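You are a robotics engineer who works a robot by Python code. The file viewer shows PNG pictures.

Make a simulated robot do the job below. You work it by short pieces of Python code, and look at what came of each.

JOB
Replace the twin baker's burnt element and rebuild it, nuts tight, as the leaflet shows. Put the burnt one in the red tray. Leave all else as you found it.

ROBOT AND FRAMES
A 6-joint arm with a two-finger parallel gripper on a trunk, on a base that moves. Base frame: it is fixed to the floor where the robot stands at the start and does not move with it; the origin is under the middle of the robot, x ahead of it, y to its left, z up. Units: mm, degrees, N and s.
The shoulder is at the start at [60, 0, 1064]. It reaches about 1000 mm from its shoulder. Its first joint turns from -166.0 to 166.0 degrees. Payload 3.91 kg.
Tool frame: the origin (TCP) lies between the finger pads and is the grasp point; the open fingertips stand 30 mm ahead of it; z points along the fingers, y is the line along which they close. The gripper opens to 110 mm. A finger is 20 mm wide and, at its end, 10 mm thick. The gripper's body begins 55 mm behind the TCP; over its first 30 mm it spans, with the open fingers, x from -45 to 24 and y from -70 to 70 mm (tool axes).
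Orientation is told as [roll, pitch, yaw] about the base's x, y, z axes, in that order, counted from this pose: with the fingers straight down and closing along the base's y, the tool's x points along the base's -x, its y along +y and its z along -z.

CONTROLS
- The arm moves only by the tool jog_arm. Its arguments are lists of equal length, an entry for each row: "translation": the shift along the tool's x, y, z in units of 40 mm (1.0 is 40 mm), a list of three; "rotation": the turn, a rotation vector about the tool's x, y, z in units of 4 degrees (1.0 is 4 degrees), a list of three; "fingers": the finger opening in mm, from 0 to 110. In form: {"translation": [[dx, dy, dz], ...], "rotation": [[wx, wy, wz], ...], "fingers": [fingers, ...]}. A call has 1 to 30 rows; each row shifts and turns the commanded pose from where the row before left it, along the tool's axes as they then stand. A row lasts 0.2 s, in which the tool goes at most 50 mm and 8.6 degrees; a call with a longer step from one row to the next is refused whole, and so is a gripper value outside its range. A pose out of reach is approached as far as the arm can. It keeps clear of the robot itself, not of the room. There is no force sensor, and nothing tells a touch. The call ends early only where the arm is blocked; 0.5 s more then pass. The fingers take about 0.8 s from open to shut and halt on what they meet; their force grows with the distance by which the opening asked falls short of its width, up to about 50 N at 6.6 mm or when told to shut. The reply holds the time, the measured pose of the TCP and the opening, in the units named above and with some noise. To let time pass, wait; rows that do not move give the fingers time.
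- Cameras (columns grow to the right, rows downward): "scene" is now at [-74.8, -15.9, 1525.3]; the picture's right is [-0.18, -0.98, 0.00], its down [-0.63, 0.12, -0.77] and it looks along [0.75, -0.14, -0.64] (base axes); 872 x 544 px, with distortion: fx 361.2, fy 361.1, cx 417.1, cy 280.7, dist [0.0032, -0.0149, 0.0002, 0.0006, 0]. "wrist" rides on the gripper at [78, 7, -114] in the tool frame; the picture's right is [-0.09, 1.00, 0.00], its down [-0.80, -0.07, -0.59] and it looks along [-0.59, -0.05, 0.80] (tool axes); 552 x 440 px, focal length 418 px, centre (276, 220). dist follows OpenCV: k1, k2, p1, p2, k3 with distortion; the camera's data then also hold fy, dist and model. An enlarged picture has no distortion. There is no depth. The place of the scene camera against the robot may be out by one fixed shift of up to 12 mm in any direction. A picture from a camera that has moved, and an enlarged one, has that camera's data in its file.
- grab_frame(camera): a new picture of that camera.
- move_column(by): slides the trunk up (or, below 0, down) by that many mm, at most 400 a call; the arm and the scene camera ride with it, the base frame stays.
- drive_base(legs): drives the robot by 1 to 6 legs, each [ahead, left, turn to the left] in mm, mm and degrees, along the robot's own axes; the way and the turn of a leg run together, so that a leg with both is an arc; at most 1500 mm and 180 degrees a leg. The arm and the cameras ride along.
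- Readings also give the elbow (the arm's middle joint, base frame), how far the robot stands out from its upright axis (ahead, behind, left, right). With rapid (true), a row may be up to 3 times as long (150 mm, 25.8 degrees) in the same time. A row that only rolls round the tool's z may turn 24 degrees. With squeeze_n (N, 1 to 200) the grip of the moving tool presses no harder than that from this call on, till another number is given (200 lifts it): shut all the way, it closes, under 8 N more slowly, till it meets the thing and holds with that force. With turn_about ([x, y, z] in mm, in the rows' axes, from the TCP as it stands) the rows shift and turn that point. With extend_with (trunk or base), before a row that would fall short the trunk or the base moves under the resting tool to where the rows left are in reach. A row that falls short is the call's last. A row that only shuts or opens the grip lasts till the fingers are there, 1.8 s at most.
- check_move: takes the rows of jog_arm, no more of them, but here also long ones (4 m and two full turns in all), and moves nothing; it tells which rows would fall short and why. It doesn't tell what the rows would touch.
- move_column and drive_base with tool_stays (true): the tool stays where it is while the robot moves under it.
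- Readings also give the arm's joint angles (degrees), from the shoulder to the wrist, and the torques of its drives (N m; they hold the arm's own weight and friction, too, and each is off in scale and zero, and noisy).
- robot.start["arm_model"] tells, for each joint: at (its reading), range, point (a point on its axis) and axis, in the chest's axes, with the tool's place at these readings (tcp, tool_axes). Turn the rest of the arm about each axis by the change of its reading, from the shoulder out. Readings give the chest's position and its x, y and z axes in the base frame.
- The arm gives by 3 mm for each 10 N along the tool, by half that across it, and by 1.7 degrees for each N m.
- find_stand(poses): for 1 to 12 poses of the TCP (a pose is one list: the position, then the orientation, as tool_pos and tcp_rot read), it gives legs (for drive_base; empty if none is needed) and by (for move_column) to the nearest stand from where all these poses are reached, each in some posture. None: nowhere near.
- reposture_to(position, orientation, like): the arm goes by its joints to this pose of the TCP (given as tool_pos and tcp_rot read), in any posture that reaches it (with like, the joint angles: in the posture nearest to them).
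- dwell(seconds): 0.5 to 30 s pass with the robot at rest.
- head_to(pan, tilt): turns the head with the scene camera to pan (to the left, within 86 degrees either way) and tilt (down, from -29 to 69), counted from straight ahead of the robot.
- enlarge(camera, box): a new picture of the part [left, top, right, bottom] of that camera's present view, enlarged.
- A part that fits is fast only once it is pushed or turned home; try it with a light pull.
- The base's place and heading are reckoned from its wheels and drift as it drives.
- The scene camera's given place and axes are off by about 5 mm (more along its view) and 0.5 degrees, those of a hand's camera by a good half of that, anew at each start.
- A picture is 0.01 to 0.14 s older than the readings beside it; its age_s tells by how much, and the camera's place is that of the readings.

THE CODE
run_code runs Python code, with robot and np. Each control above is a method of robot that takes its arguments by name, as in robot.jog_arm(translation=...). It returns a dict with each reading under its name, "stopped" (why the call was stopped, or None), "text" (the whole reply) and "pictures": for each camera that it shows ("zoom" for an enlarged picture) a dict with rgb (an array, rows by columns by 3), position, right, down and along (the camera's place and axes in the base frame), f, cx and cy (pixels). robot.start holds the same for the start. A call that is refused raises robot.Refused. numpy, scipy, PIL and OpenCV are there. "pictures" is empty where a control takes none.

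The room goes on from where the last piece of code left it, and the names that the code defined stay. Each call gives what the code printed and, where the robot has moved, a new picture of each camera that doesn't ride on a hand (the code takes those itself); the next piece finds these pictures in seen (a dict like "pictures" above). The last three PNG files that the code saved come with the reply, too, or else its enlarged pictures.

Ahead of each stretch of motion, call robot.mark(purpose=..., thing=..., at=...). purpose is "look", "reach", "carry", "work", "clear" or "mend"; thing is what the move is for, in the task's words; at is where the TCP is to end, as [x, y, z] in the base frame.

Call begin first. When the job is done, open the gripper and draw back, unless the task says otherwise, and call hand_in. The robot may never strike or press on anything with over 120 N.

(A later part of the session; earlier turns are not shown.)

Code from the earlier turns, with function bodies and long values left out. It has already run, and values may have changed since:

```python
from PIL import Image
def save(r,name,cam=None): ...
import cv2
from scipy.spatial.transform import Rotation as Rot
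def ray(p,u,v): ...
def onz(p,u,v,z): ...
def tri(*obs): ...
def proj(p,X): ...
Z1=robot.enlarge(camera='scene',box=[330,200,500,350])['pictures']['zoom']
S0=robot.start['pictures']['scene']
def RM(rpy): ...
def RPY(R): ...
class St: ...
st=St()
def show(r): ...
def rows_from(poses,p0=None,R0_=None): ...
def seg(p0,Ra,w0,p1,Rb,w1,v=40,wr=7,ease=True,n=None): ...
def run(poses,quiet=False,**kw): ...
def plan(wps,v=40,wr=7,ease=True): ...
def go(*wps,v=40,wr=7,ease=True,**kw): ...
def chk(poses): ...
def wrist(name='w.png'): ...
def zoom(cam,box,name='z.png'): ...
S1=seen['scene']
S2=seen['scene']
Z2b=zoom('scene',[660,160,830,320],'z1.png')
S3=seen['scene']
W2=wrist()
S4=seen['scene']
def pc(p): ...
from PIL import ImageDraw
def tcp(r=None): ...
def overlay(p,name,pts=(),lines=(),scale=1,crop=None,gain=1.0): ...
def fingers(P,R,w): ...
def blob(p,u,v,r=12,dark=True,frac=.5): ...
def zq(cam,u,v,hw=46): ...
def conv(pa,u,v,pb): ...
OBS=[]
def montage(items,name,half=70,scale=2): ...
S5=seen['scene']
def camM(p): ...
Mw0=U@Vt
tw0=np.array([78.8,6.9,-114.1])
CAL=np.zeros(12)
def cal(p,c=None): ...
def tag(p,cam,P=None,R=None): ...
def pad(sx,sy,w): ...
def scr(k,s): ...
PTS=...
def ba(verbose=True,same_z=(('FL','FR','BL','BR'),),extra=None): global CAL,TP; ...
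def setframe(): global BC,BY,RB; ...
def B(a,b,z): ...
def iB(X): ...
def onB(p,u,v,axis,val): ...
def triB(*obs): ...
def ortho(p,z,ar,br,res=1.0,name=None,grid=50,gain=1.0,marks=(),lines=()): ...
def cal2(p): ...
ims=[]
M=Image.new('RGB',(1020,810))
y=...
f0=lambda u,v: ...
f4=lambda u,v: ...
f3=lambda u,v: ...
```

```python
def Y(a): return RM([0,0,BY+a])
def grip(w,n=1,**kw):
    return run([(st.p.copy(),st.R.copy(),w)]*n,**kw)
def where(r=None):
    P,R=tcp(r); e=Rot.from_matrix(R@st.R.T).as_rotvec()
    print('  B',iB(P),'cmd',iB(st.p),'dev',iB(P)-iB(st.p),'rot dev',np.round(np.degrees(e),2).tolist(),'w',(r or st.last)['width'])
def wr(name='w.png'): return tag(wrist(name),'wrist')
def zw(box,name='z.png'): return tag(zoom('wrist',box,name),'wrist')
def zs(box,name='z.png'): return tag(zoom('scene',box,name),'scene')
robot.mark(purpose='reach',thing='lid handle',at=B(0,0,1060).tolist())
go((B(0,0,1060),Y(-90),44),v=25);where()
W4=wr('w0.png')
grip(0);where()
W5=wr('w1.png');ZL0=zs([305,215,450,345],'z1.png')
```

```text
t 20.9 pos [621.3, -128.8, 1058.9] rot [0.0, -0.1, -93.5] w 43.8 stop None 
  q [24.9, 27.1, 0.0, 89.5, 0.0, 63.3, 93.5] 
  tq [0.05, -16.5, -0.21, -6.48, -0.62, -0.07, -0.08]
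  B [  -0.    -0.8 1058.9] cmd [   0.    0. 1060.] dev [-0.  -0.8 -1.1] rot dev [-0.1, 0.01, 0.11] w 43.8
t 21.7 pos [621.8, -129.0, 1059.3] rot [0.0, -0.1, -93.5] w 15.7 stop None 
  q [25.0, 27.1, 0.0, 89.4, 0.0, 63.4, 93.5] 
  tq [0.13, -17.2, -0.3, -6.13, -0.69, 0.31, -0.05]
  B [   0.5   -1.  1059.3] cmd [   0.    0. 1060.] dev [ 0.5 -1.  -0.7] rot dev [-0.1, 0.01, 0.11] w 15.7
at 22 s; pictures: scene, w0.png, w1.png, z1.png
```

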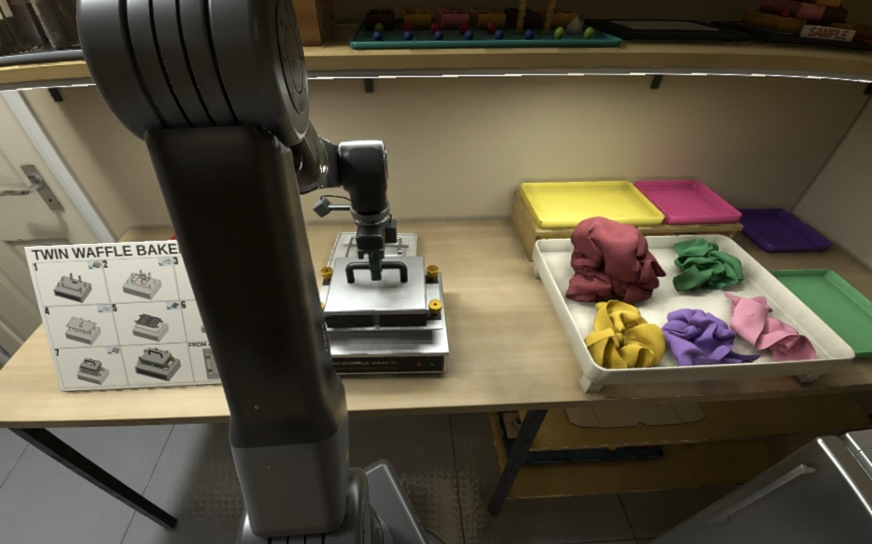

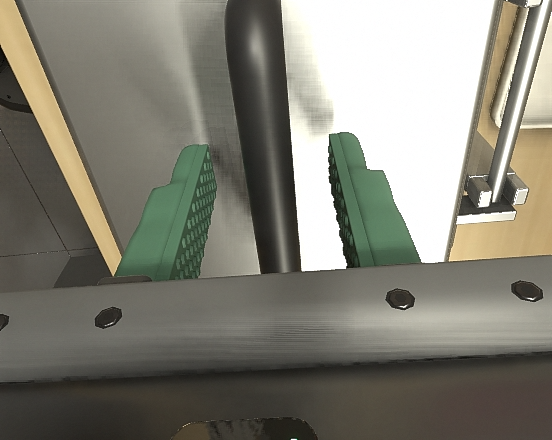

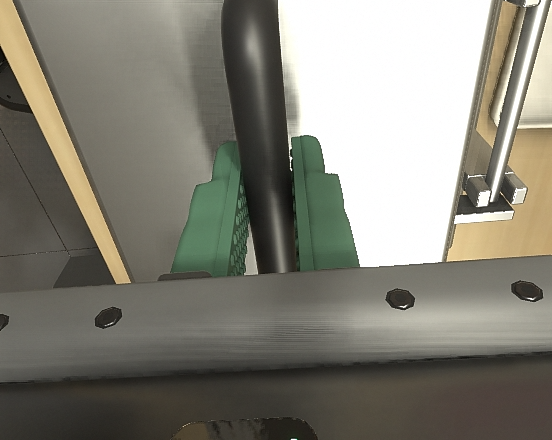

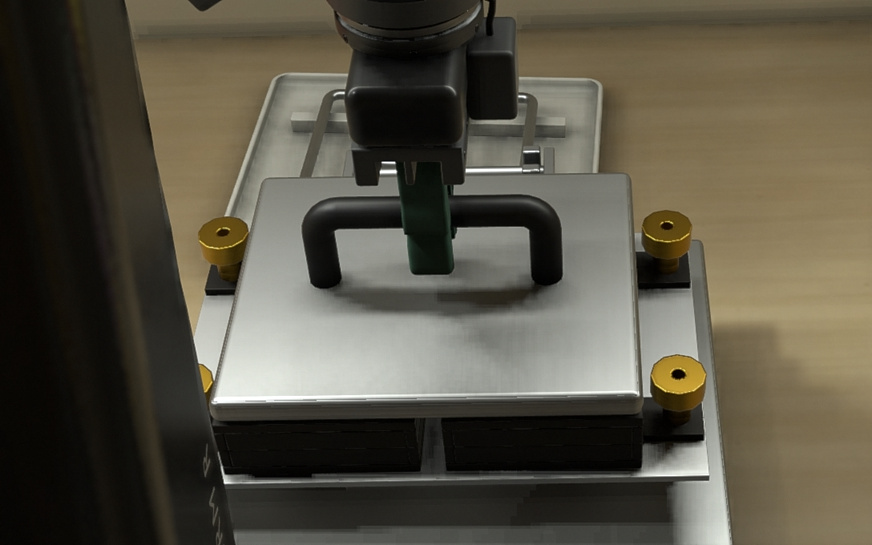

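```python
ZRED=zs([110,205,200,262],'z1.png')
ZH0=zw([430,130,552,250],'z0.png')
G={}; G['lid']=tcp()
robot.mark(purpose='carry',thing='lid',at=B(-10,-272,938).tolist())
go((B(0.5,0,1075),None,None,6),(B(0.5,0,1108),None,None,18),ease=False);where()
W6=wr('w1.png');ZL1=zs([305,190,450,345],'z2.png')
```

```text
t 23.2 pos [623.8, -126.6, 1106.9] rot [-0.2, 0.0, -93.5] w 15.7 stop None 
  q [24.8, 24.0, 0.0, 84.9, 0.0, 71.1, 93.7] 
  tq [0.12, -21.62, -0.44, -10.64, -1.44, 0.02, -0.09]
  B [   2.3    1.5 1106.9] cmd [   0.5   -0.  1108. ] dev [ 1.8  1.5 -1.1] rot dev [0.01, 0.2, 0.11] w 15.7
at 23 s; pictures: scene, z0.png, w1.png, z2.png
```

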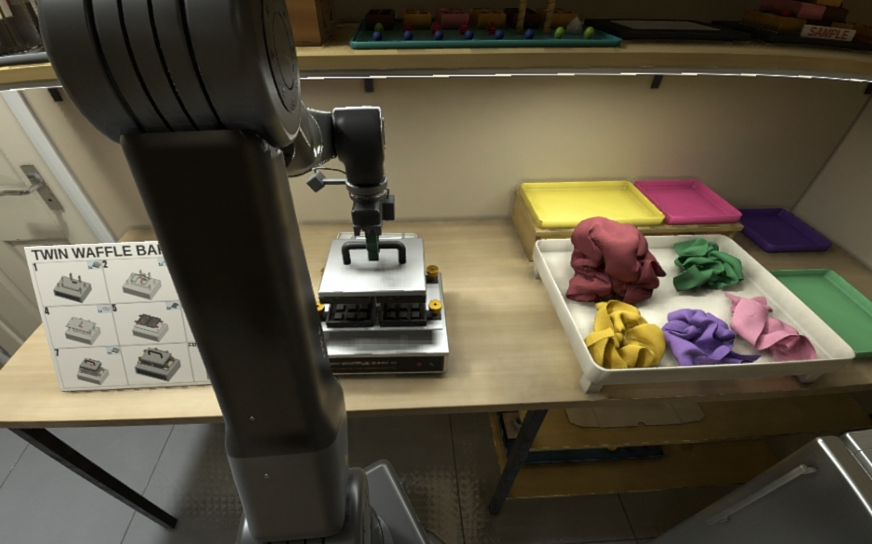

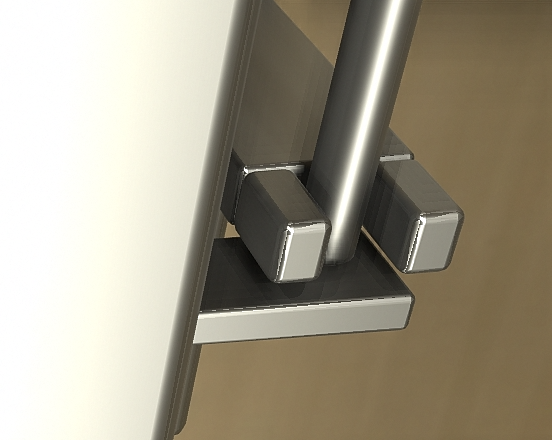

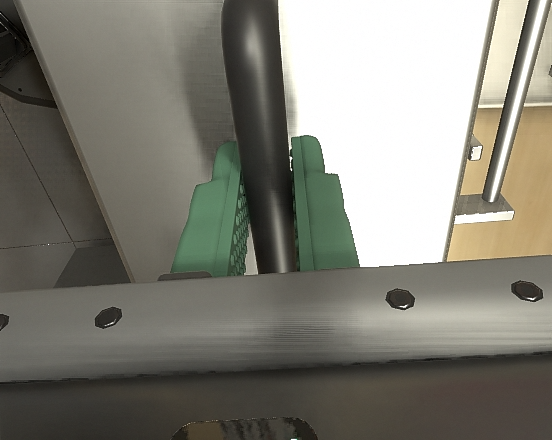

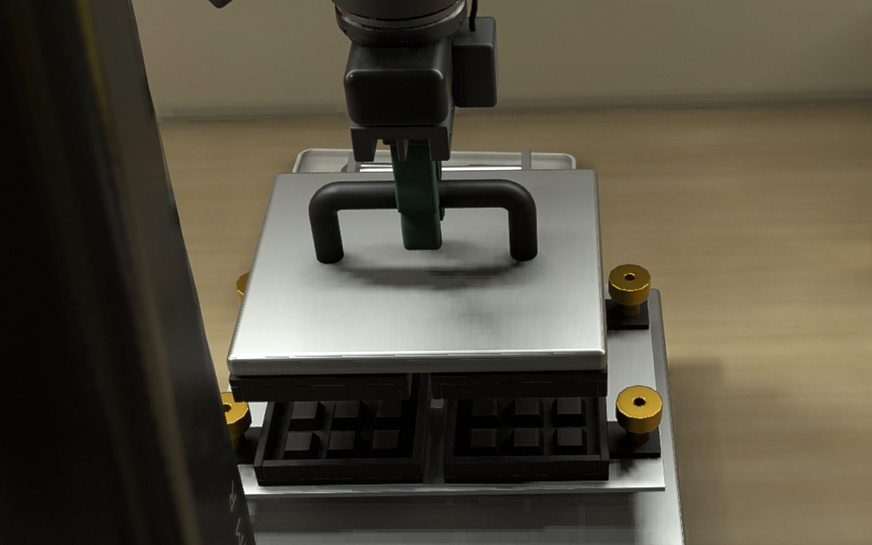

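```python
def smooth(wps,v=35,wr_=7,rad=30,vend=None,acc=.5):
    """flowing path through waypoints (p,R,w) with rounded corners"""
    pts=[(st.p,st.R,st.w)]
    for wp in wps:
        p,R,w=pts[-1]
        p1=np.array(wp[0],float) if wp[0] is not None else p
        R1=R if len(wp)<2 or wp[1] is None else wp[1]; w1=w if len(wp)<3 or wp[2] is None else wp[2]
        pts.append((p1,R1,w1))
    # dense polyline in a metric where rotation counts too
    D=[];Rr=[];S=[0]
    for (p0,Ra,w0),(p1,Rb,w1) in zip(pts[:-1],pts[1:]):
        rv=Rot.from_matrix(Ra.T@Rb).as_rotvec();L=max(np.linalg.norm(p1-p0),np.degrees(np.linalg.norm(rv))*v/wr_,1.)
        n=int(np.ceil(L));
        for i in range(n):
            t=i/n;D.append(np.r_[p0+(p1-p0)*t,w0+(w1-w0)*t]);Rr.append(Ra@Rot.from_rotvec(rv*t).as_matrix())
    D.append(np.r_[pts[-1][0],pts[-1][2]]);Rr.append(pts[-1][1]);D=np.array(D);N=len(D)
    Ds=D.copy()
    for i in range(N):
        h=int(min(rad,i,N-1-i));Ds[i]=D[i-h:i+h+1].mean(0)
    v0=v*.25;ve=v*.25 if vend is None else vend;A=acc*v*.6
    s=0;out=[]
    while s<N-1:
        step=min(v,np.sqrt(v0**2+2*A*s),np.sqrt(ve**2+2*A*max(N-1-s-v*.5,0)))
        s=min(s+step,N-1)
        if N-1-s<1.5: s=N-1
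        i=int(round(s));out.append((Ds[i,:3].copy(),Rr[i],Ds[i,3]))
    return out
def flow(*wps,v=35,wr_=7,rad=30,vend=None,quiet=True,**kw):
    r=run(smooth(wps,v,wr_,rad,vend),quiet=quiet,**kw);where();return r
flow((B(-10,-272,1108),),(B(-10,-272,952),),v=35,rad=25)
W7=wr('w1.png');ZL2=zs([440,230,600,400],'z2.png')
Image.fromarray(ZRED['rgb']).save('z3.png')
```

```text
B [ -11.4 -272.   951.5] cmd [ -10. -272.  952.] dev [-1.4  0.  -0.5] rot dev [0.01, 0.1, 0.11] w 15.7
at 27 s; pictures: scene, w1.png, z2.png, z3.png
```

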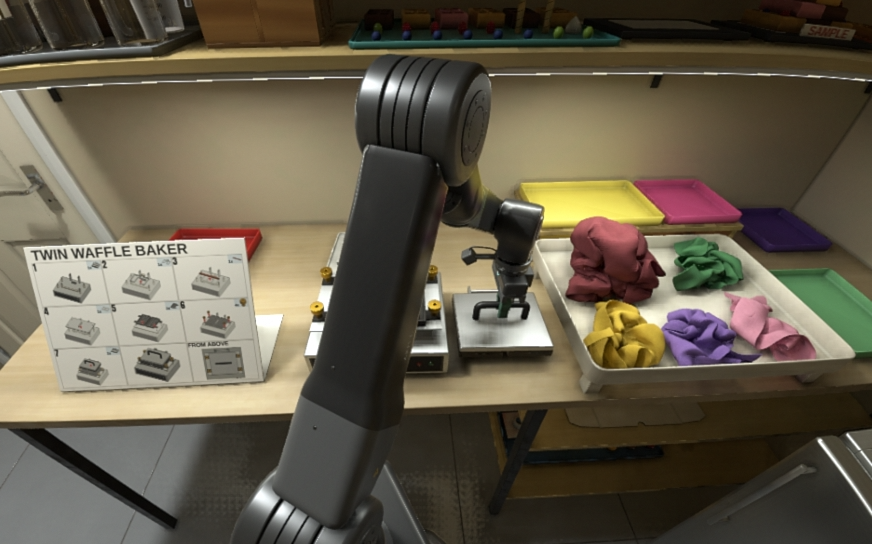

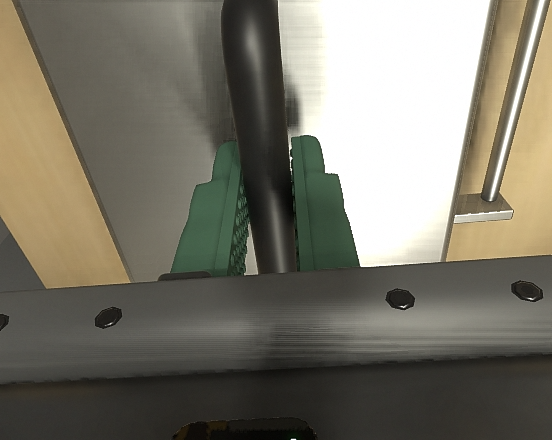

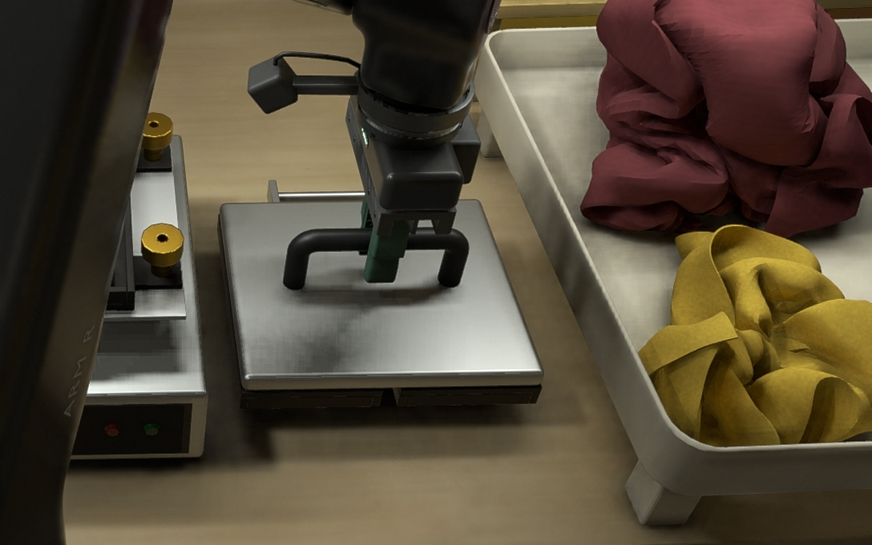

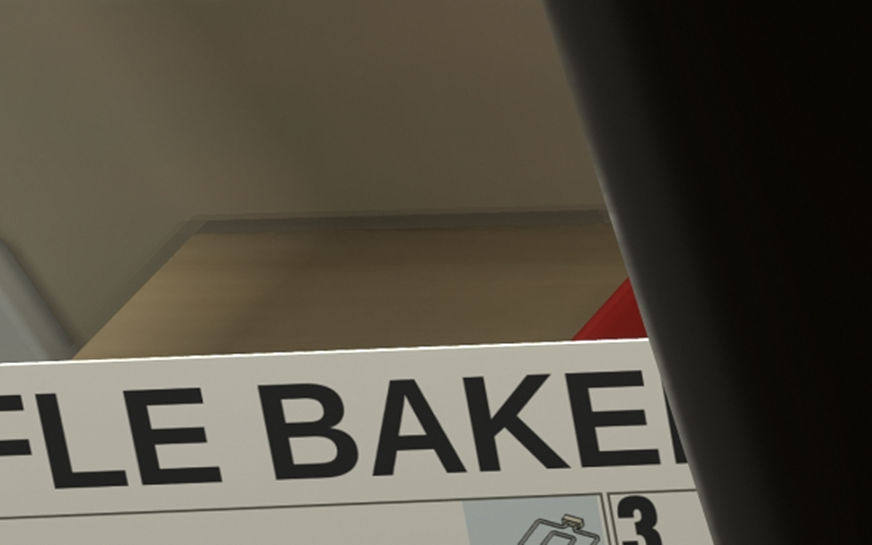

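```python
S7=tag(seen['scene'],'scene')
ZRED=zs([160,210,305,300],'z1.png')
go((B(-10,-272,934),None,None,5),ease=False);where()
```

```text
t 28.5 pos [595.0, -397.6, 931.8] rot [-0.2, 0.1, -93.5] w 15.7 stop None 
  q [56.1, 46.8, 0.0, 80.2, -0.1, 53.0, 62.3] 
  tq [-0.34, -28.66, -0.46, -8.13, -1.15, -0.04, -0.04]
  B [  -9.4 -270.7  931.8] cmd [ -10. -272.  934.] dev [ 0.6  1.3 -2.2] rot dev [0.11, 0.19, 0.11] w 15.7
at 29 s; pictures: scene, z1.png
```

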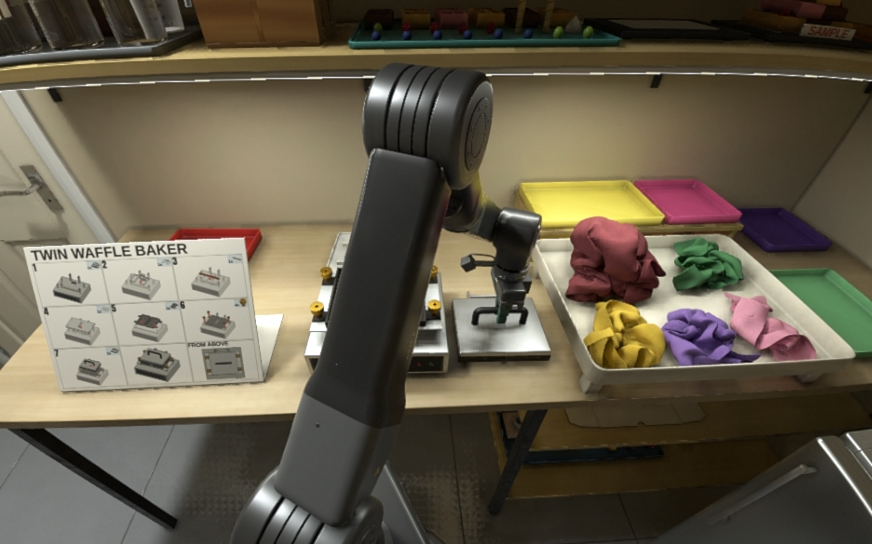

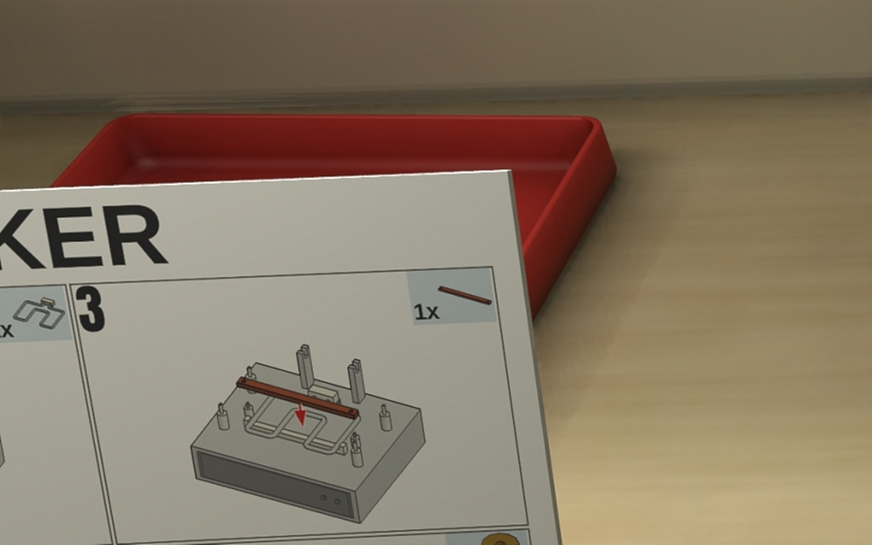

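```python
go((B(-10,-272,926),None,None,4),ease=False);where()
W8=wr('w1.png');ZL2=zs([440,270,585,380],'z2.png')
```

```text
t 29.2 pos [595.4, -399.0, 928.4] rot [-0.1, 0.0, -93.5] w 15.7 stop None 
  q [56.1, 47.2, 0.0, 80.2, -0.1, 52.6, 62.4] 
  tq [0.77, -22.85, -0.59, -6.28, -0.83, -0.26, -0.12]
  B [  -8.9 -272.1  928.4] cmd [ -10. -272.  926.] dev [ 1.1 -0.1  2.4] rot dev [0.01, 0.1, 0.11] w 15.7
at 29 s; pictures: scene, w1.png, z2.png
```

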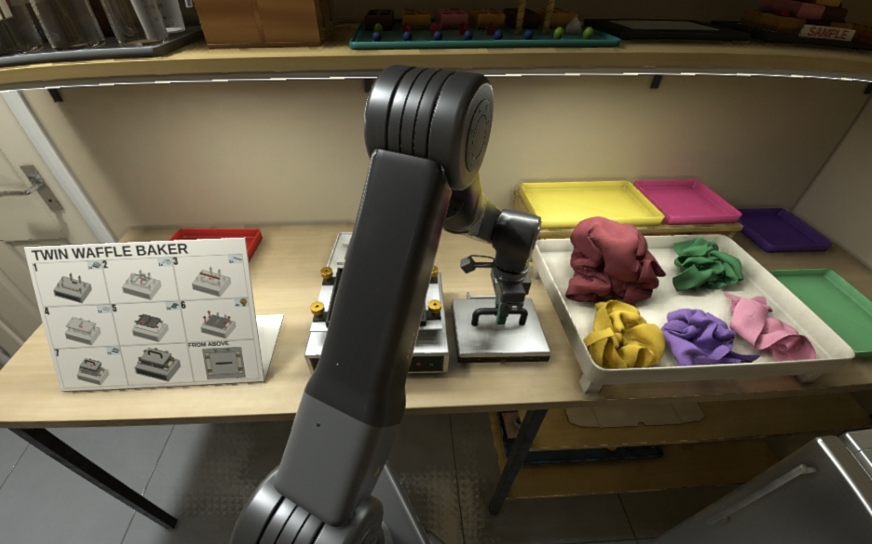

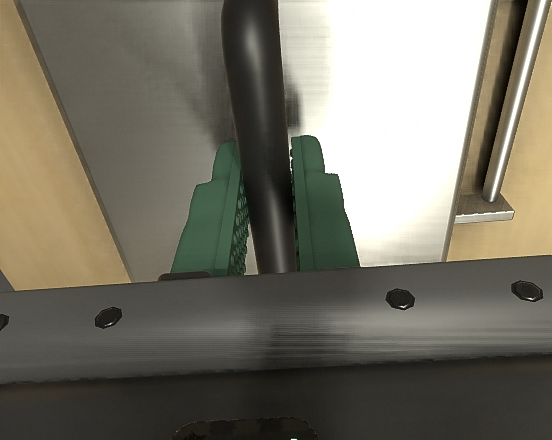

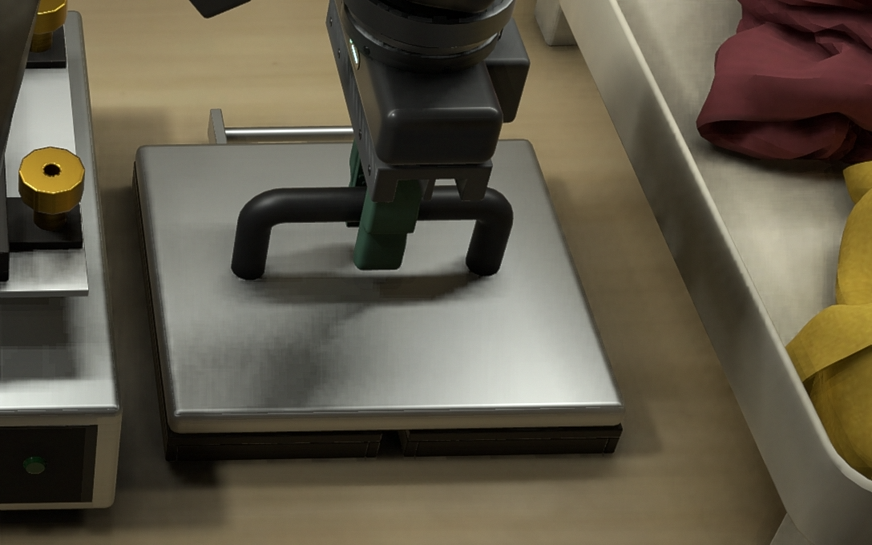

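```python
G['lid_park']=tcp()
robot.mark(purpose='clear',thing='lid',at=B(-9,-272,1000).tolist())
st.p=st.p.copy()
run([(B(-9,-272,928.5),st.R.copy(),44)]*3,quiet=True);where()
W9=wr('w0.png')
N={k:iB(PTS[k]) for k in('FL','FR','BL','BR')};print(N)
robot.mark(purpose='reach',thing='front right nut',at=B(N['FR'][0],N['FR'][1],1016).tolist())
flow((B(-9,-272,1000),),(B(-20,-240,1062),Y(-120)),(B(N['FR'][0],N['FR'][1],1062),Y(-178),46),(B(N['FR'][0],N['FR'][1],1046),),v=36,wr_=8,rad=25)
show(st.last)
W10=wr('w1.png')
print(robot.check_move(translation=[[0,0,-0.003]],rotation=[[0,0,-5.9]],fingers=[46])['text'])
```

```text
B [  -8.7 -272.3  926.6] cmd [  -9.  -272.   928.5] dev [ 0.3 -0.3 -1.9] rot dev [0.01, 0.1, 0.11] w 43.8
{'FL': array([-55.1, 117.9, 997.3]), 'FR': array([ -54.9, -118. ,  997.3]), 'BL': array([ 55.1, 118.1, 997.3]), 'BR': array([  54.9, -118. ,  997.3])}
  B [ -54.8 -116.5 1044.9] cmd [ -54.9 -118.  1046. ] dev [ 0.2  1.5 -1.1] rot dev [0.11, 0.3, 0.21] w 45.4
t 33.7 pos [559.4, -240.8, 1044.9] rot [-0.1, -0.3, 178.6] w 45.4 stop None 
  q [40.7, 25.4, 0.0, 94.8, -0.1, 60.1, 165.7] 
  tq [-0.26, -16.0, -0.35, -6.08, -0.61, -0.1, -0.06]
every row is in reach
at 34 s; pictures: scene, w0.png, w1.png
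```

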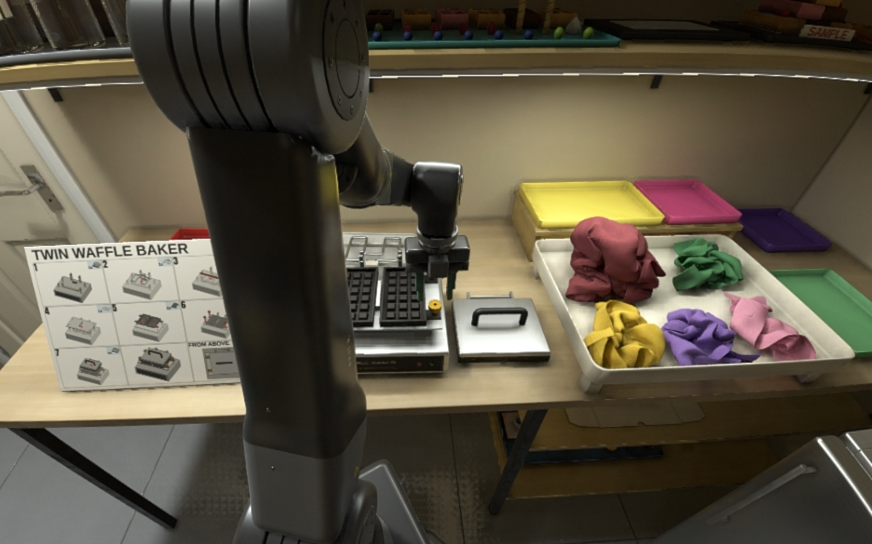

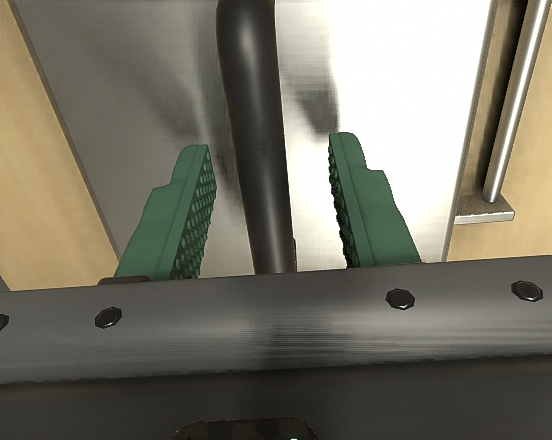

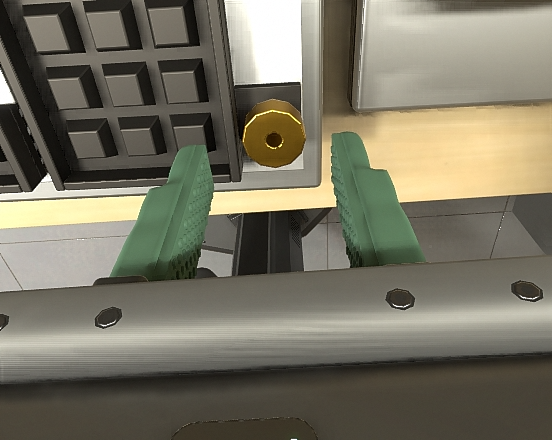

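```python
def shift(pa,pb,box):
    a=cv2.cvtColor(pa['rgb'],cv2.COLOR_RGB2GRAY).astype(np.float32);b=cv2.cvtColor(pb['rgb'],cv2.COLOR_RGB2GRAY).astype(np.float32)
    l,t,r,bt=box;M=np.array([[1,0,l],[0,1,t]],np.float32)
    cc,M=cv2.findTransformECC(a[t:bt,l:r],b,M,cv2.MOTION_TRANSLATION,(3,100,1e-5),None,1)
    return np.round([M[0,2]-l,M[1,2]-t,cc],2).tolist()
print('W8->W9',shift(W8,W9,(450,180,530,235)),'W5->W8',shift(W5,W8,(455,205,530,235)),'W4->W5',shift(W4,W5,(460,165,540,235)))
for n,p in (('W4',W4),('W5',W5),('W6',W6),('W7',W7),('W8',W8),('W9',W9),('W10',W10)):
    print(n,'tcp',iB(p['P']),'from cam',iB(p['position']-camM(p)@Mw0.T@tw0))
z=tag(zq('wrist',274,137),'wrist');u,v=blob(z,*conv(cal(W10),274,140,cal(z)),r=60);montage([(z,u,v)],'z1.png',half=200,scale=1)
print(onB(z,u,v,'z',997.3))
ZN10=(z,u,v)
```

```text
W8->W9 [0.01, 0.74, 0.98] W5->W8 [0.14, -0.24, 0.79] W4->W5 [-1.74, -0.54, 0.95]
W4 tcp [  -0.    -0.8 1058.9] from cam [  -1.9   -0.2 1058.4]
W5 tcp [   0.5   -1.  1059.3] from cam [  -1.4   -0.5 1058.8]
W6 tcp [   2.3    1.5 1106.9] from cam [   1.3    1.7 1106.7]
W7 tcp [ -11.4 -272.   951.5] from cam [ -11.5 -270.6  951.9]
W8 tcp [  -8.9 -272.1  928.4] from cam [ -10.1 -270.7  928.6]
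W9 tcp [  -8.7 -272.3  926.6] from cam [  -9.5 -272.6  926.9]
W10 tcp [ -54.8 -116.5 1044.9] from cam [ -55.9 -116.6 1044.6]
[ -54.3 -117.7  997.3]
at 34 s; pictures: z1.png
```

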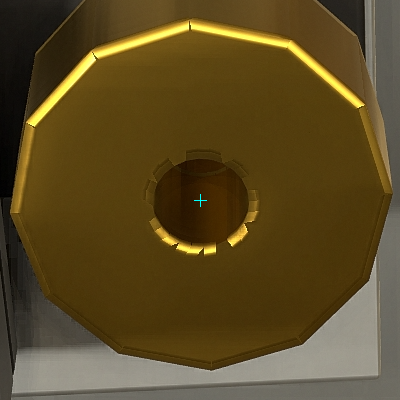

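```python
OBS.append(('w',z,'FR',u,v))
def tool_of(p,u,v,zt):
    """point of picture p on the tool-frame plane z=zt"""
    o,d=ray(cal(p),u,v);o=p['R'].T@(o-p['P']);d=p['R'].T@d;return o+d*(zt-o[2])/d[2]
def uv_of_tool(p,x): return proj(cal(p),p['P']+p['R']@np.array(x,float))
def nutsee(X,name='z1.png',show_=True,r=None):
    w=tag(robot.grab_frame(camera='wrist')['pictures']['wrist'],'wrist');uv=proj(cal(w),X)
    z=tag(zq('wrist',*uv),'wrist');uv=proj(cal(z),X);dep=(X-cal(z)['position'])@cal(z)['along']
    u,v=blob(z,*uv,r=int(r or 5.2*z['f']/dep))
    if show_: montage([(z,u,v)],name,half=215,scale=1)
    return z,u,v
go((B(-54.7,-118.4,1017),None,42),v=12,ease=False,quiet=True);where()
z,u,v=nutsee(PTS['FR']);print(onB(z,u,v,'z',997.3),tool_of(z,u,v,st.last['tool_pos'][2]-997.3))
ZS=zs([400,270,480,330],'z2.png')
```

```text
B [ -54.2 -117.6 1016. ] cmd [ -54.7 -118.4 1017. ] dev [ 0.5  0.8 -1. ] rot dev [0.1, -0.1, 0.11] w 41.4
[ -53.8 -117.7  997.3] [ 0.4  0.2 18.7]
at 35 s; pictures: scene, z1.png, z2.png
```

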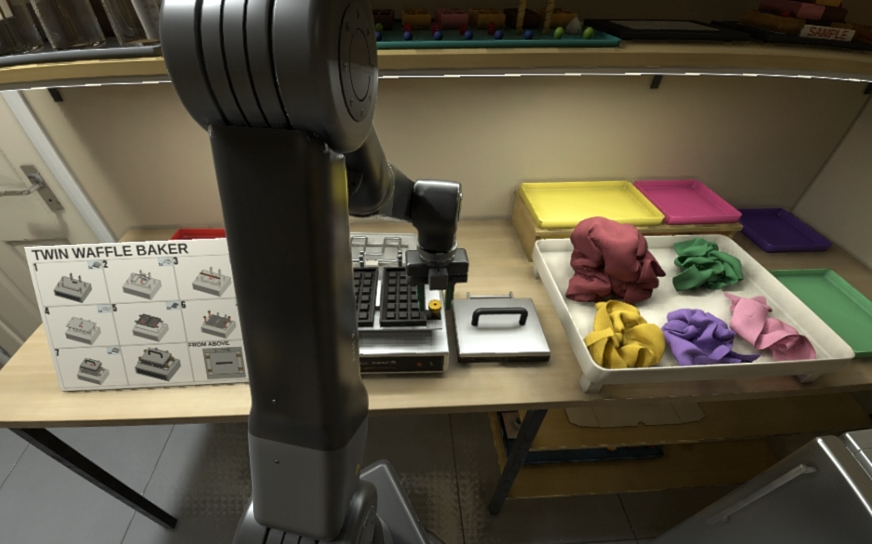

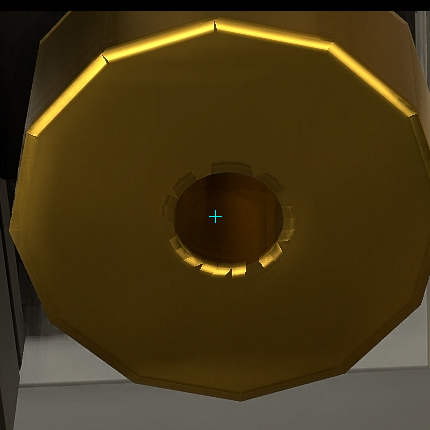

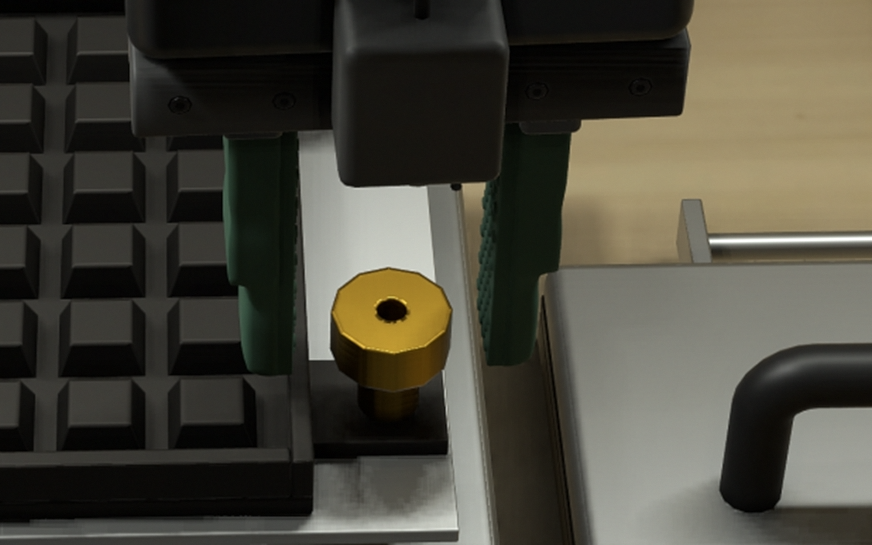

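```python
from scipy import ndimage as ndi
from scipy.optimize import minimize
def gradim(p,sig):
    g=np.sqrt(p['rgb'].astype(float)+4)
    gx=np.stack([ndi.gaussian_filter(g[...,k],sig,order=(0,1)) for k in range(3)],-1);gy=np.stack([ndi.gaussian_filter(g[...,k],sig,order=(1,0)) for k in range(3)],-1)
    return gx,gy
def projN(q,X):
    Q=X-q['position'];z=Q@q['along'];return np.stack([q['cx']+q['f']*(Q@q['right'])/z,q['cy']+q['f']*(Q@q['down'])/z],-1)
def edgescore(q,Gm,segs,n=10,cap=None):
    segs=np.array(segs);t=(np.arange(n)+.5)/n
    A=projN(q,segs[:,0]);Bq=projN(q,segs[:,1]);d=Bq-A;L=np.linalg.norm(d,axis=1,keepdims=True);nr=np.stack([-d[:,1],d[:,0]],-1)/L
    uv=A[:,None]+d[:,None]*t[None,:,None];co=[uv[...,1].ravel(),uv[...,0].ravel()]
    s=0
    for k in range(3):
        s=s+(ndi.map_coordinates(Gm[0][...,k],co,order=1).reshape(-1,n)*nr[:,:1]+ndi.map_coordinates(Gm[1][...,k],co,order=1).reshape(-1,n)*nr[:,1:])**2
    return (s**.25).mean()
def poly(c,r,ph,n=12):
    a=np.radians(ph)+np.arange(n+1)*2*np.pi/n;P=np.array(c)+r*np.stack([np.cos(a),np.sin(a),0*a],-1);return np.stack([P[:-1],P[1:]],1)
NR=14.0
def fitnut(z,X,fitr=False,span=2.5):
    q=cal(z);G1=gradim(z,4);G2=gradim(z,1.5);X=np.array(X,float)
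    best=max(((edgescore(q,G1,poly(X+[dx,dy,0],NR,ph),5),dx,dy,ph) for dx in np.arange(-span,span+.01,.5) for dy in np.arange(-span,span+.01,.5) for ph in range(0,30,6)))
    x=np.array([best[1],best[2],best[3]/10,0.])
    for Gm in (G1,G2):
        x=minimize(lambda x:-edgescore(q,Gm,poly(X+[x[0],x[1],0],NR+(x[3] if fitr else 0),x[2]*10)),x,method='Nelder-Mead',options=dict(initial_simplex=np.vstack([x,x+.25*np.eye(4)]),xatol=.01,fatol=1e-4)).x
    return X+[x[0],x[1],0],x[2]*10%30,NR+(x[3] if fitr else 0)
for NR in (13,14,15):
    print(NR,fitnut(z,PTS['FR'],True))
NR=14.
ZWn=zw([150,100,370,275],'z2.png')
c,ph,rr=fitnut(z,PTS['FR'],True);overlay(cal(z),'z1.png',lines=poly(c,rr,ph),pts=[c])
ZS2=zs([340,255,460,340],'z3.png')
```

```text
13 (array([ 559.5, -242.9,  997.3]), np.float64(26.48482855194501), np.float64(13.156812143686889))
14 (array([ 559.9, -242.8,  997.3]), np.float64(26.34946986463465), np.float64(13.460610527899767))
15 (array([ 559.5, -242.9,  997.3]), np.float64(26.452970913637238), np.float64(13.155820373686565))
at 35 s; pictures: z2.png, z1.png, z3.png
```

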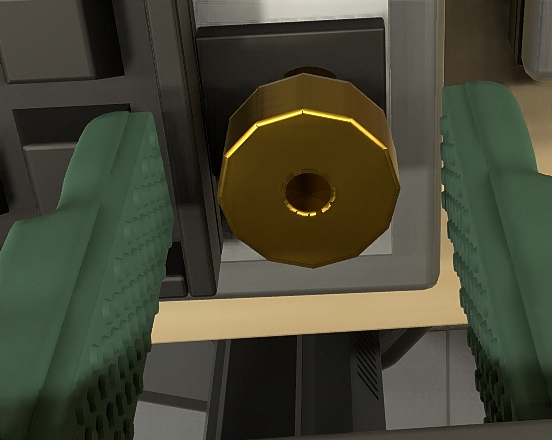

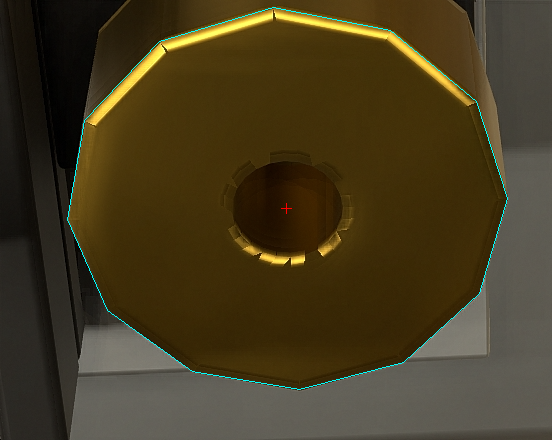

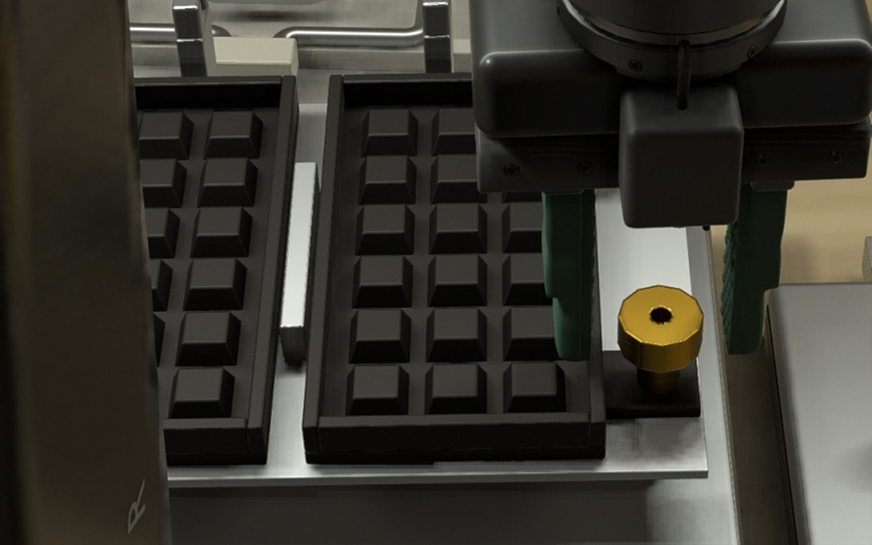

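```python
NR=13.15
print('nut',triB((ZS2,660.5,315),(ZWn,309.5,190)))
print('rim',triB((ZS2,605,420),(ZWn,217,295)),triB((ZS,312,459),(ZWn,217,295)))
print('shield',triB((ZS2,707,470),(ZWn,392,252)),triB((ZS,457,531),(ZWn,392,252)))
print('ear rear',triB((ZS,446,360),(ZWn,385,30)))
print('base',triB((ZL2,122,412),(ZWn,438,288)))
print('nut head bottom',onB(ZS,394,389,'a',-54.9-13.1),'top front',onB(ZS,394,352,'a',-54.9-13.1), 'stem bottom',onB(ZS,390,423,'a',-54.9-6.5))
print('plate',[onB(ZS2,u,v,'z',979) for u,v in ((304,420),(331,76),(268,424),(297,78))])
print('rib',[onB(ZS2,u,v,'z',979) for u,v in ((280,327),(303,327),(297,163),(318,163))])
c,ph,_=fitnut(z,PTS['FR']);print(iB(c),z['R'].T@(c-z['P']),ph-BY)
```

```text
nut (array([ -54.2, -118.3,  996.4]), [0.4, 0.4])
rim (array([ -83.8, -100.1,  980.7]), [0.5, 0.5]) (array([ -83.8, -100.1,  980.7]), [0.5, 0.5])
shield (array([ -88.8, -131.9,  962.3]), [0.4, 0.4]) (array([ -89., -132.,  962.]), [0.3, 0.3])
ear rear (array([ -42.2, -131.8,  967.2]), [0.3, 0.3])
base (array([-123.6, -144.6,  926.9]), [0.4, 0.4])
nut head bottom [ -68.  -118.3  985.6] top front [ -68.  -117.9  997.5] stem bottom [ -61.4 -118.2  967.2]
plate [array([-80. ,  -6.4, 979. ]), array([ 86.2,  -6.2, 979. ]), array([-81.4,   4.7, 979. ]), array([ 85.4,   6.1, 979. ])]
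rib [array([-39.8,   3.8, 979. ]), array([-40. ,  -3.7, 979. ]), array([ 39.3,   3.2, 979. ]), array([ 39.1,  -4.1, 979. ])]
[ -54.5 -118.6  997.3] [-0.4  1.  18.7] 30.10944949352341
at 35 s; pictures: none, as the robot has not moved
```

```python
st.a=-178
def roll(a1,dz=0,step=22,w=None,quiet=True,pre=(),post=(),**kw):
    """pure turn about the tool axis to baker-yaw a1"""
    a0=st.a;d=a1-a0;n=int(np.ceil(abs(d)/step))+(1 if abs(d)>60 else 0);wts=np.ones(n)
    if abs(d)>60: wts[0]=wts[-1]=.5
    s=np.cumsum(wts)/wts.sum();pre=list(pre)
    p0,Rs,w0=pre[-1] if pre else (st.p,st.R,st.w)
    poses=pre+[(p0+[0,0,dz*t],Rs@Rot.from_rotvec([0,0,-np.radians(d*t)]).as_matrix(),w0 if w is None else w) for t in s]
    for q in post: poses.append((poses[-1][0]+q[0],poses[-1][1],poses[-1][2] if q[1] is None else q[1]))
    r=run(poses,quiet=quiet,**kw);st.a=a1;return r
go((st.p+st.R@np.array([-.4,1.0,0]),Y(-165),38),ease=False,quiet=True);st.a=-165;where()
robot.mark(purpose='work',thing='front right nut',at=st.p.tolist())
grip(0);where()
z,u,v=nutsee(PTS['FR'],show_=False);c,ph,_=fitnut(z,PTS['FR']);print(iB(c),z['R'].T@(c-z['P']),ph-BY)
ZN0=zw([190,110,340,230],'z1.png')
r=roll(-120,step=9,quiet=False);where()
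ZN1=zw([190,110,340,230],'z2.png');ZS3=zs([400,270,480,330],'z3.png')
```

```text
B [ -54.7 -118.2 1014.9] cmd [ -55.1 -119.4 1017. ] dev [ 0.3  1.2 -2.1] rot dev [0.18, 0.14, 0.21] w 37.9
t 36.7 pos [559.3, -242.8, 1015.9] rot [-0.2, -0.1, -168.3] w 24.7 stop None 
  q [41.0, 28.0, 0.0, 96.6, 0.2, 55.5, 152.2] 
  tq [0.28, -17.04, -0.56, -5.99, -0.65, -0.05, -0.08]
  B [ -54.7 -118.5 1015.9] cmd [ -55.1 -119.4 1017. ] dev [ 0.3  0.9 -1.1] rot dev [0.18, 0.14, 0.31] w 24.7
[ -54.5 -118.5  997.3] [ 0.3  0.1 18.6] 30.03610674989213
t 38.1 pos [559.1, -242.5, 1016.0] rot [-0.2, 0.0, -123.2] w 24.7 stop None 
  q [40.9, 28.0, 0.0, 96.6, 0.0, 55.6, 107.3] 
  tq [0.34, -16.77, -0.29, -6.76, -1.1, -0.45, -0.03]
  B [ -54.9 -118.2 1016. ] cmd [ -55.1 -119.4 1017. ] dev [ 0.1  1.2 -1. ] rot dev [0.11, 0.17, 0.41] w 24.7
at 38 s; pictures: scene, z1.png, z2.png, z3.png
```

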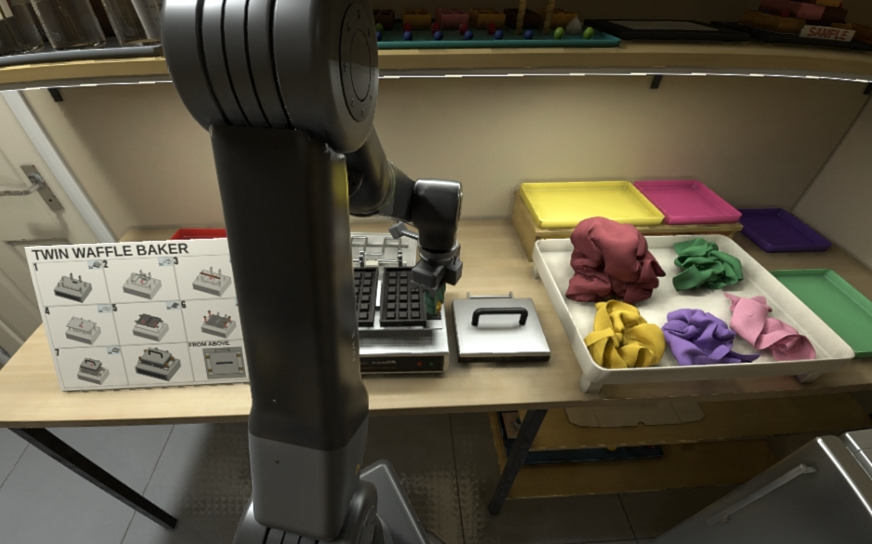

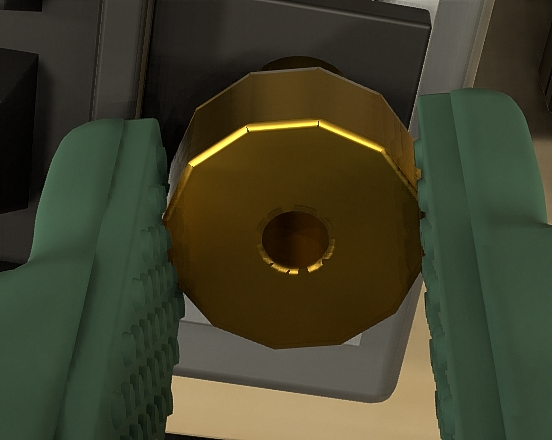

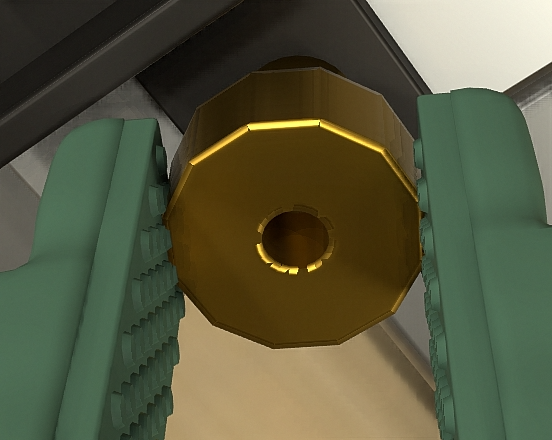

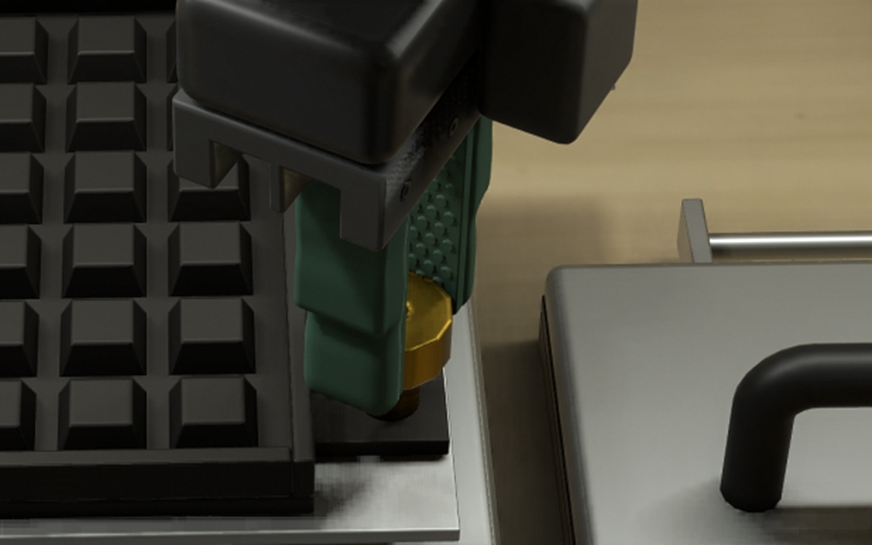

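```python
try:
    r=roll(150,dz=2.0,quiet=False)
except robot.Refused as e:
    print('refused',e); r=roll(150,dz=0,quiet=False,pre=[(st.p+[0,0,1.5],st.R,0)])
where()
ZN2=zw([190,110,340,230],'z2.png');ZS3=zs([400,270,480,330],'z3.png')
```

```text
t 41.2 pos [559.4, -243.6, 1017.0] rot [0.0, 0.2, 146.5] w 24.6 stop None 
  q [40.9, 27.8, 0.0, 96.8, -0.1, 55.2, -162.4] 
  tq [0.97, -18.03, -0.65, -7.28, -1.41, -0.12, 0.0]
  B [ -54.6 -119.3 1017. ] cmd [ -55.1 -119.4 1019. ] dev [ 0.5  0.1 -2. ] rot dev [-0.11, -0.17, 0.11] w 24.6
at 41 s; pictures: scene, z2.png, z3.png
```

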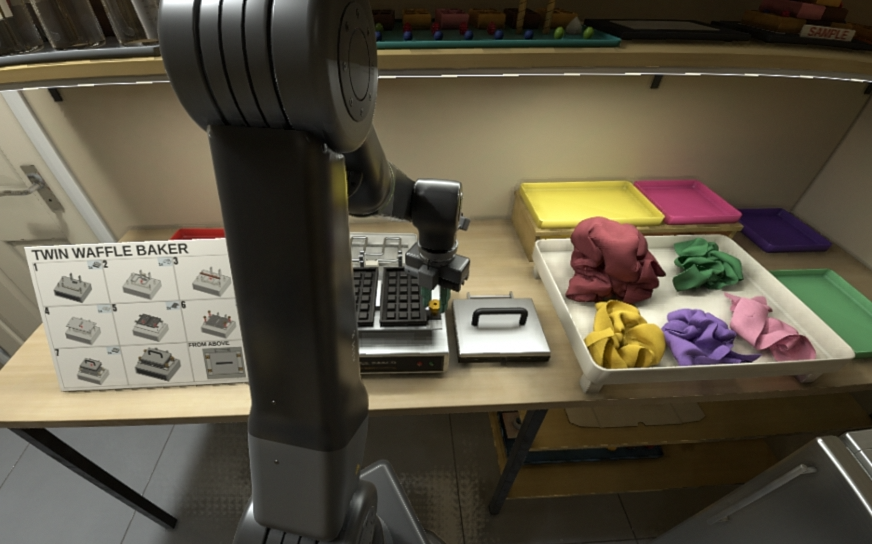

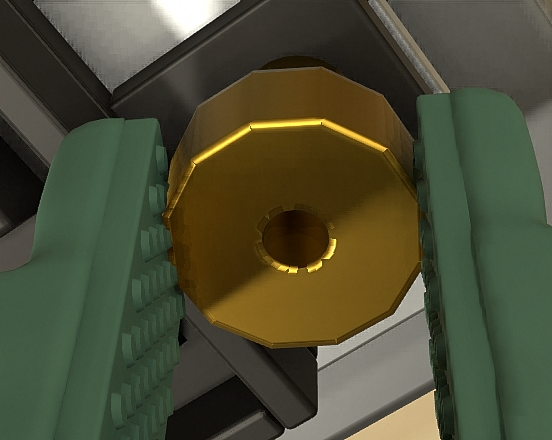

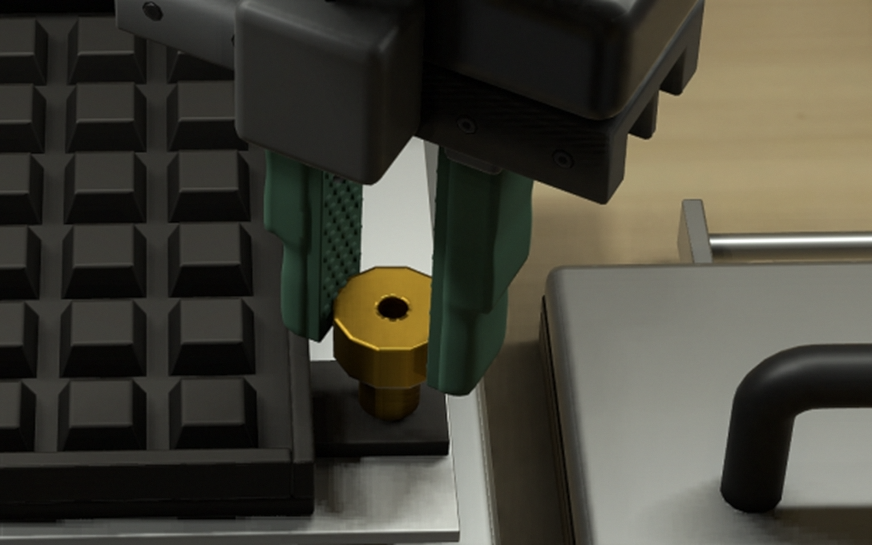

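```python
def nutrise(key,name=None):
    """height of the nut's top as the head camera sees it"""
    X=PTS[key];s=cal(S4);uv=proj(s,X+[0,0,3]);z=tag(zq('scene',*uv,hw=40),'scene');q=cal(z)
    G1=gradim(z,1.6)
    sc=[(edgescore(q,G1,poly(X+[0,0,dz],2.9,0,16),2),dz) for dz in np.arange(-3,22,.25)]
    dz=max(sc)[1];u,v=blob(z,*proj(q,X+[0,0,dz]),r=int(5.2*z['f']/760))
    h=onB(z,u,v,'a',iB(X)[0])
    if name: overlay(q,name,pts=[B(*h)])
    return h
print(nutrise('FR','z1.png'))
def stroke_out(key,a0,a1,zc,pull=2.5):
    dz=zc-st.p[2]
    roll(a0,dz=dz,pre=[(st.p.copy(),st.R.copy(),36)])
    roll(a1,dz=(a1-a0)/360+pull,pre=[(st.p.copy(),st.R.copy(),0)])
stroke_out('FR',-180,150,1017.9);where();show(st.last)
print(nutrise('FR','z2.png'))
ZN3=zw([190,110,340,230],'z3.png')
```

```text
[ -54.9 -118.3  997.8]
  B [ -55.4 -118.5 1018.1] cmd [ -55.1 -119.4 1021.3] dev [-0.4  0.9 -3.2] rot dev [-0.08, 0.06, 0.31] w 24.6
t 49.6 pos [558.6, -242.8, 1018.1] rot [0.1, 0.0, 146.7] w 24.6 stop None 
  q [40.9, 27.7, 0.0, 96.6, -0.2, 55.6, -162.6] 
  tq [1.07, -17.96, -0.42, -7.51, -1.2, -0.08, -0.06]
[ -54.9 -118.4  998.7]
at 50 s; pictures: scene, z1.png, z2.png, z3.png
```

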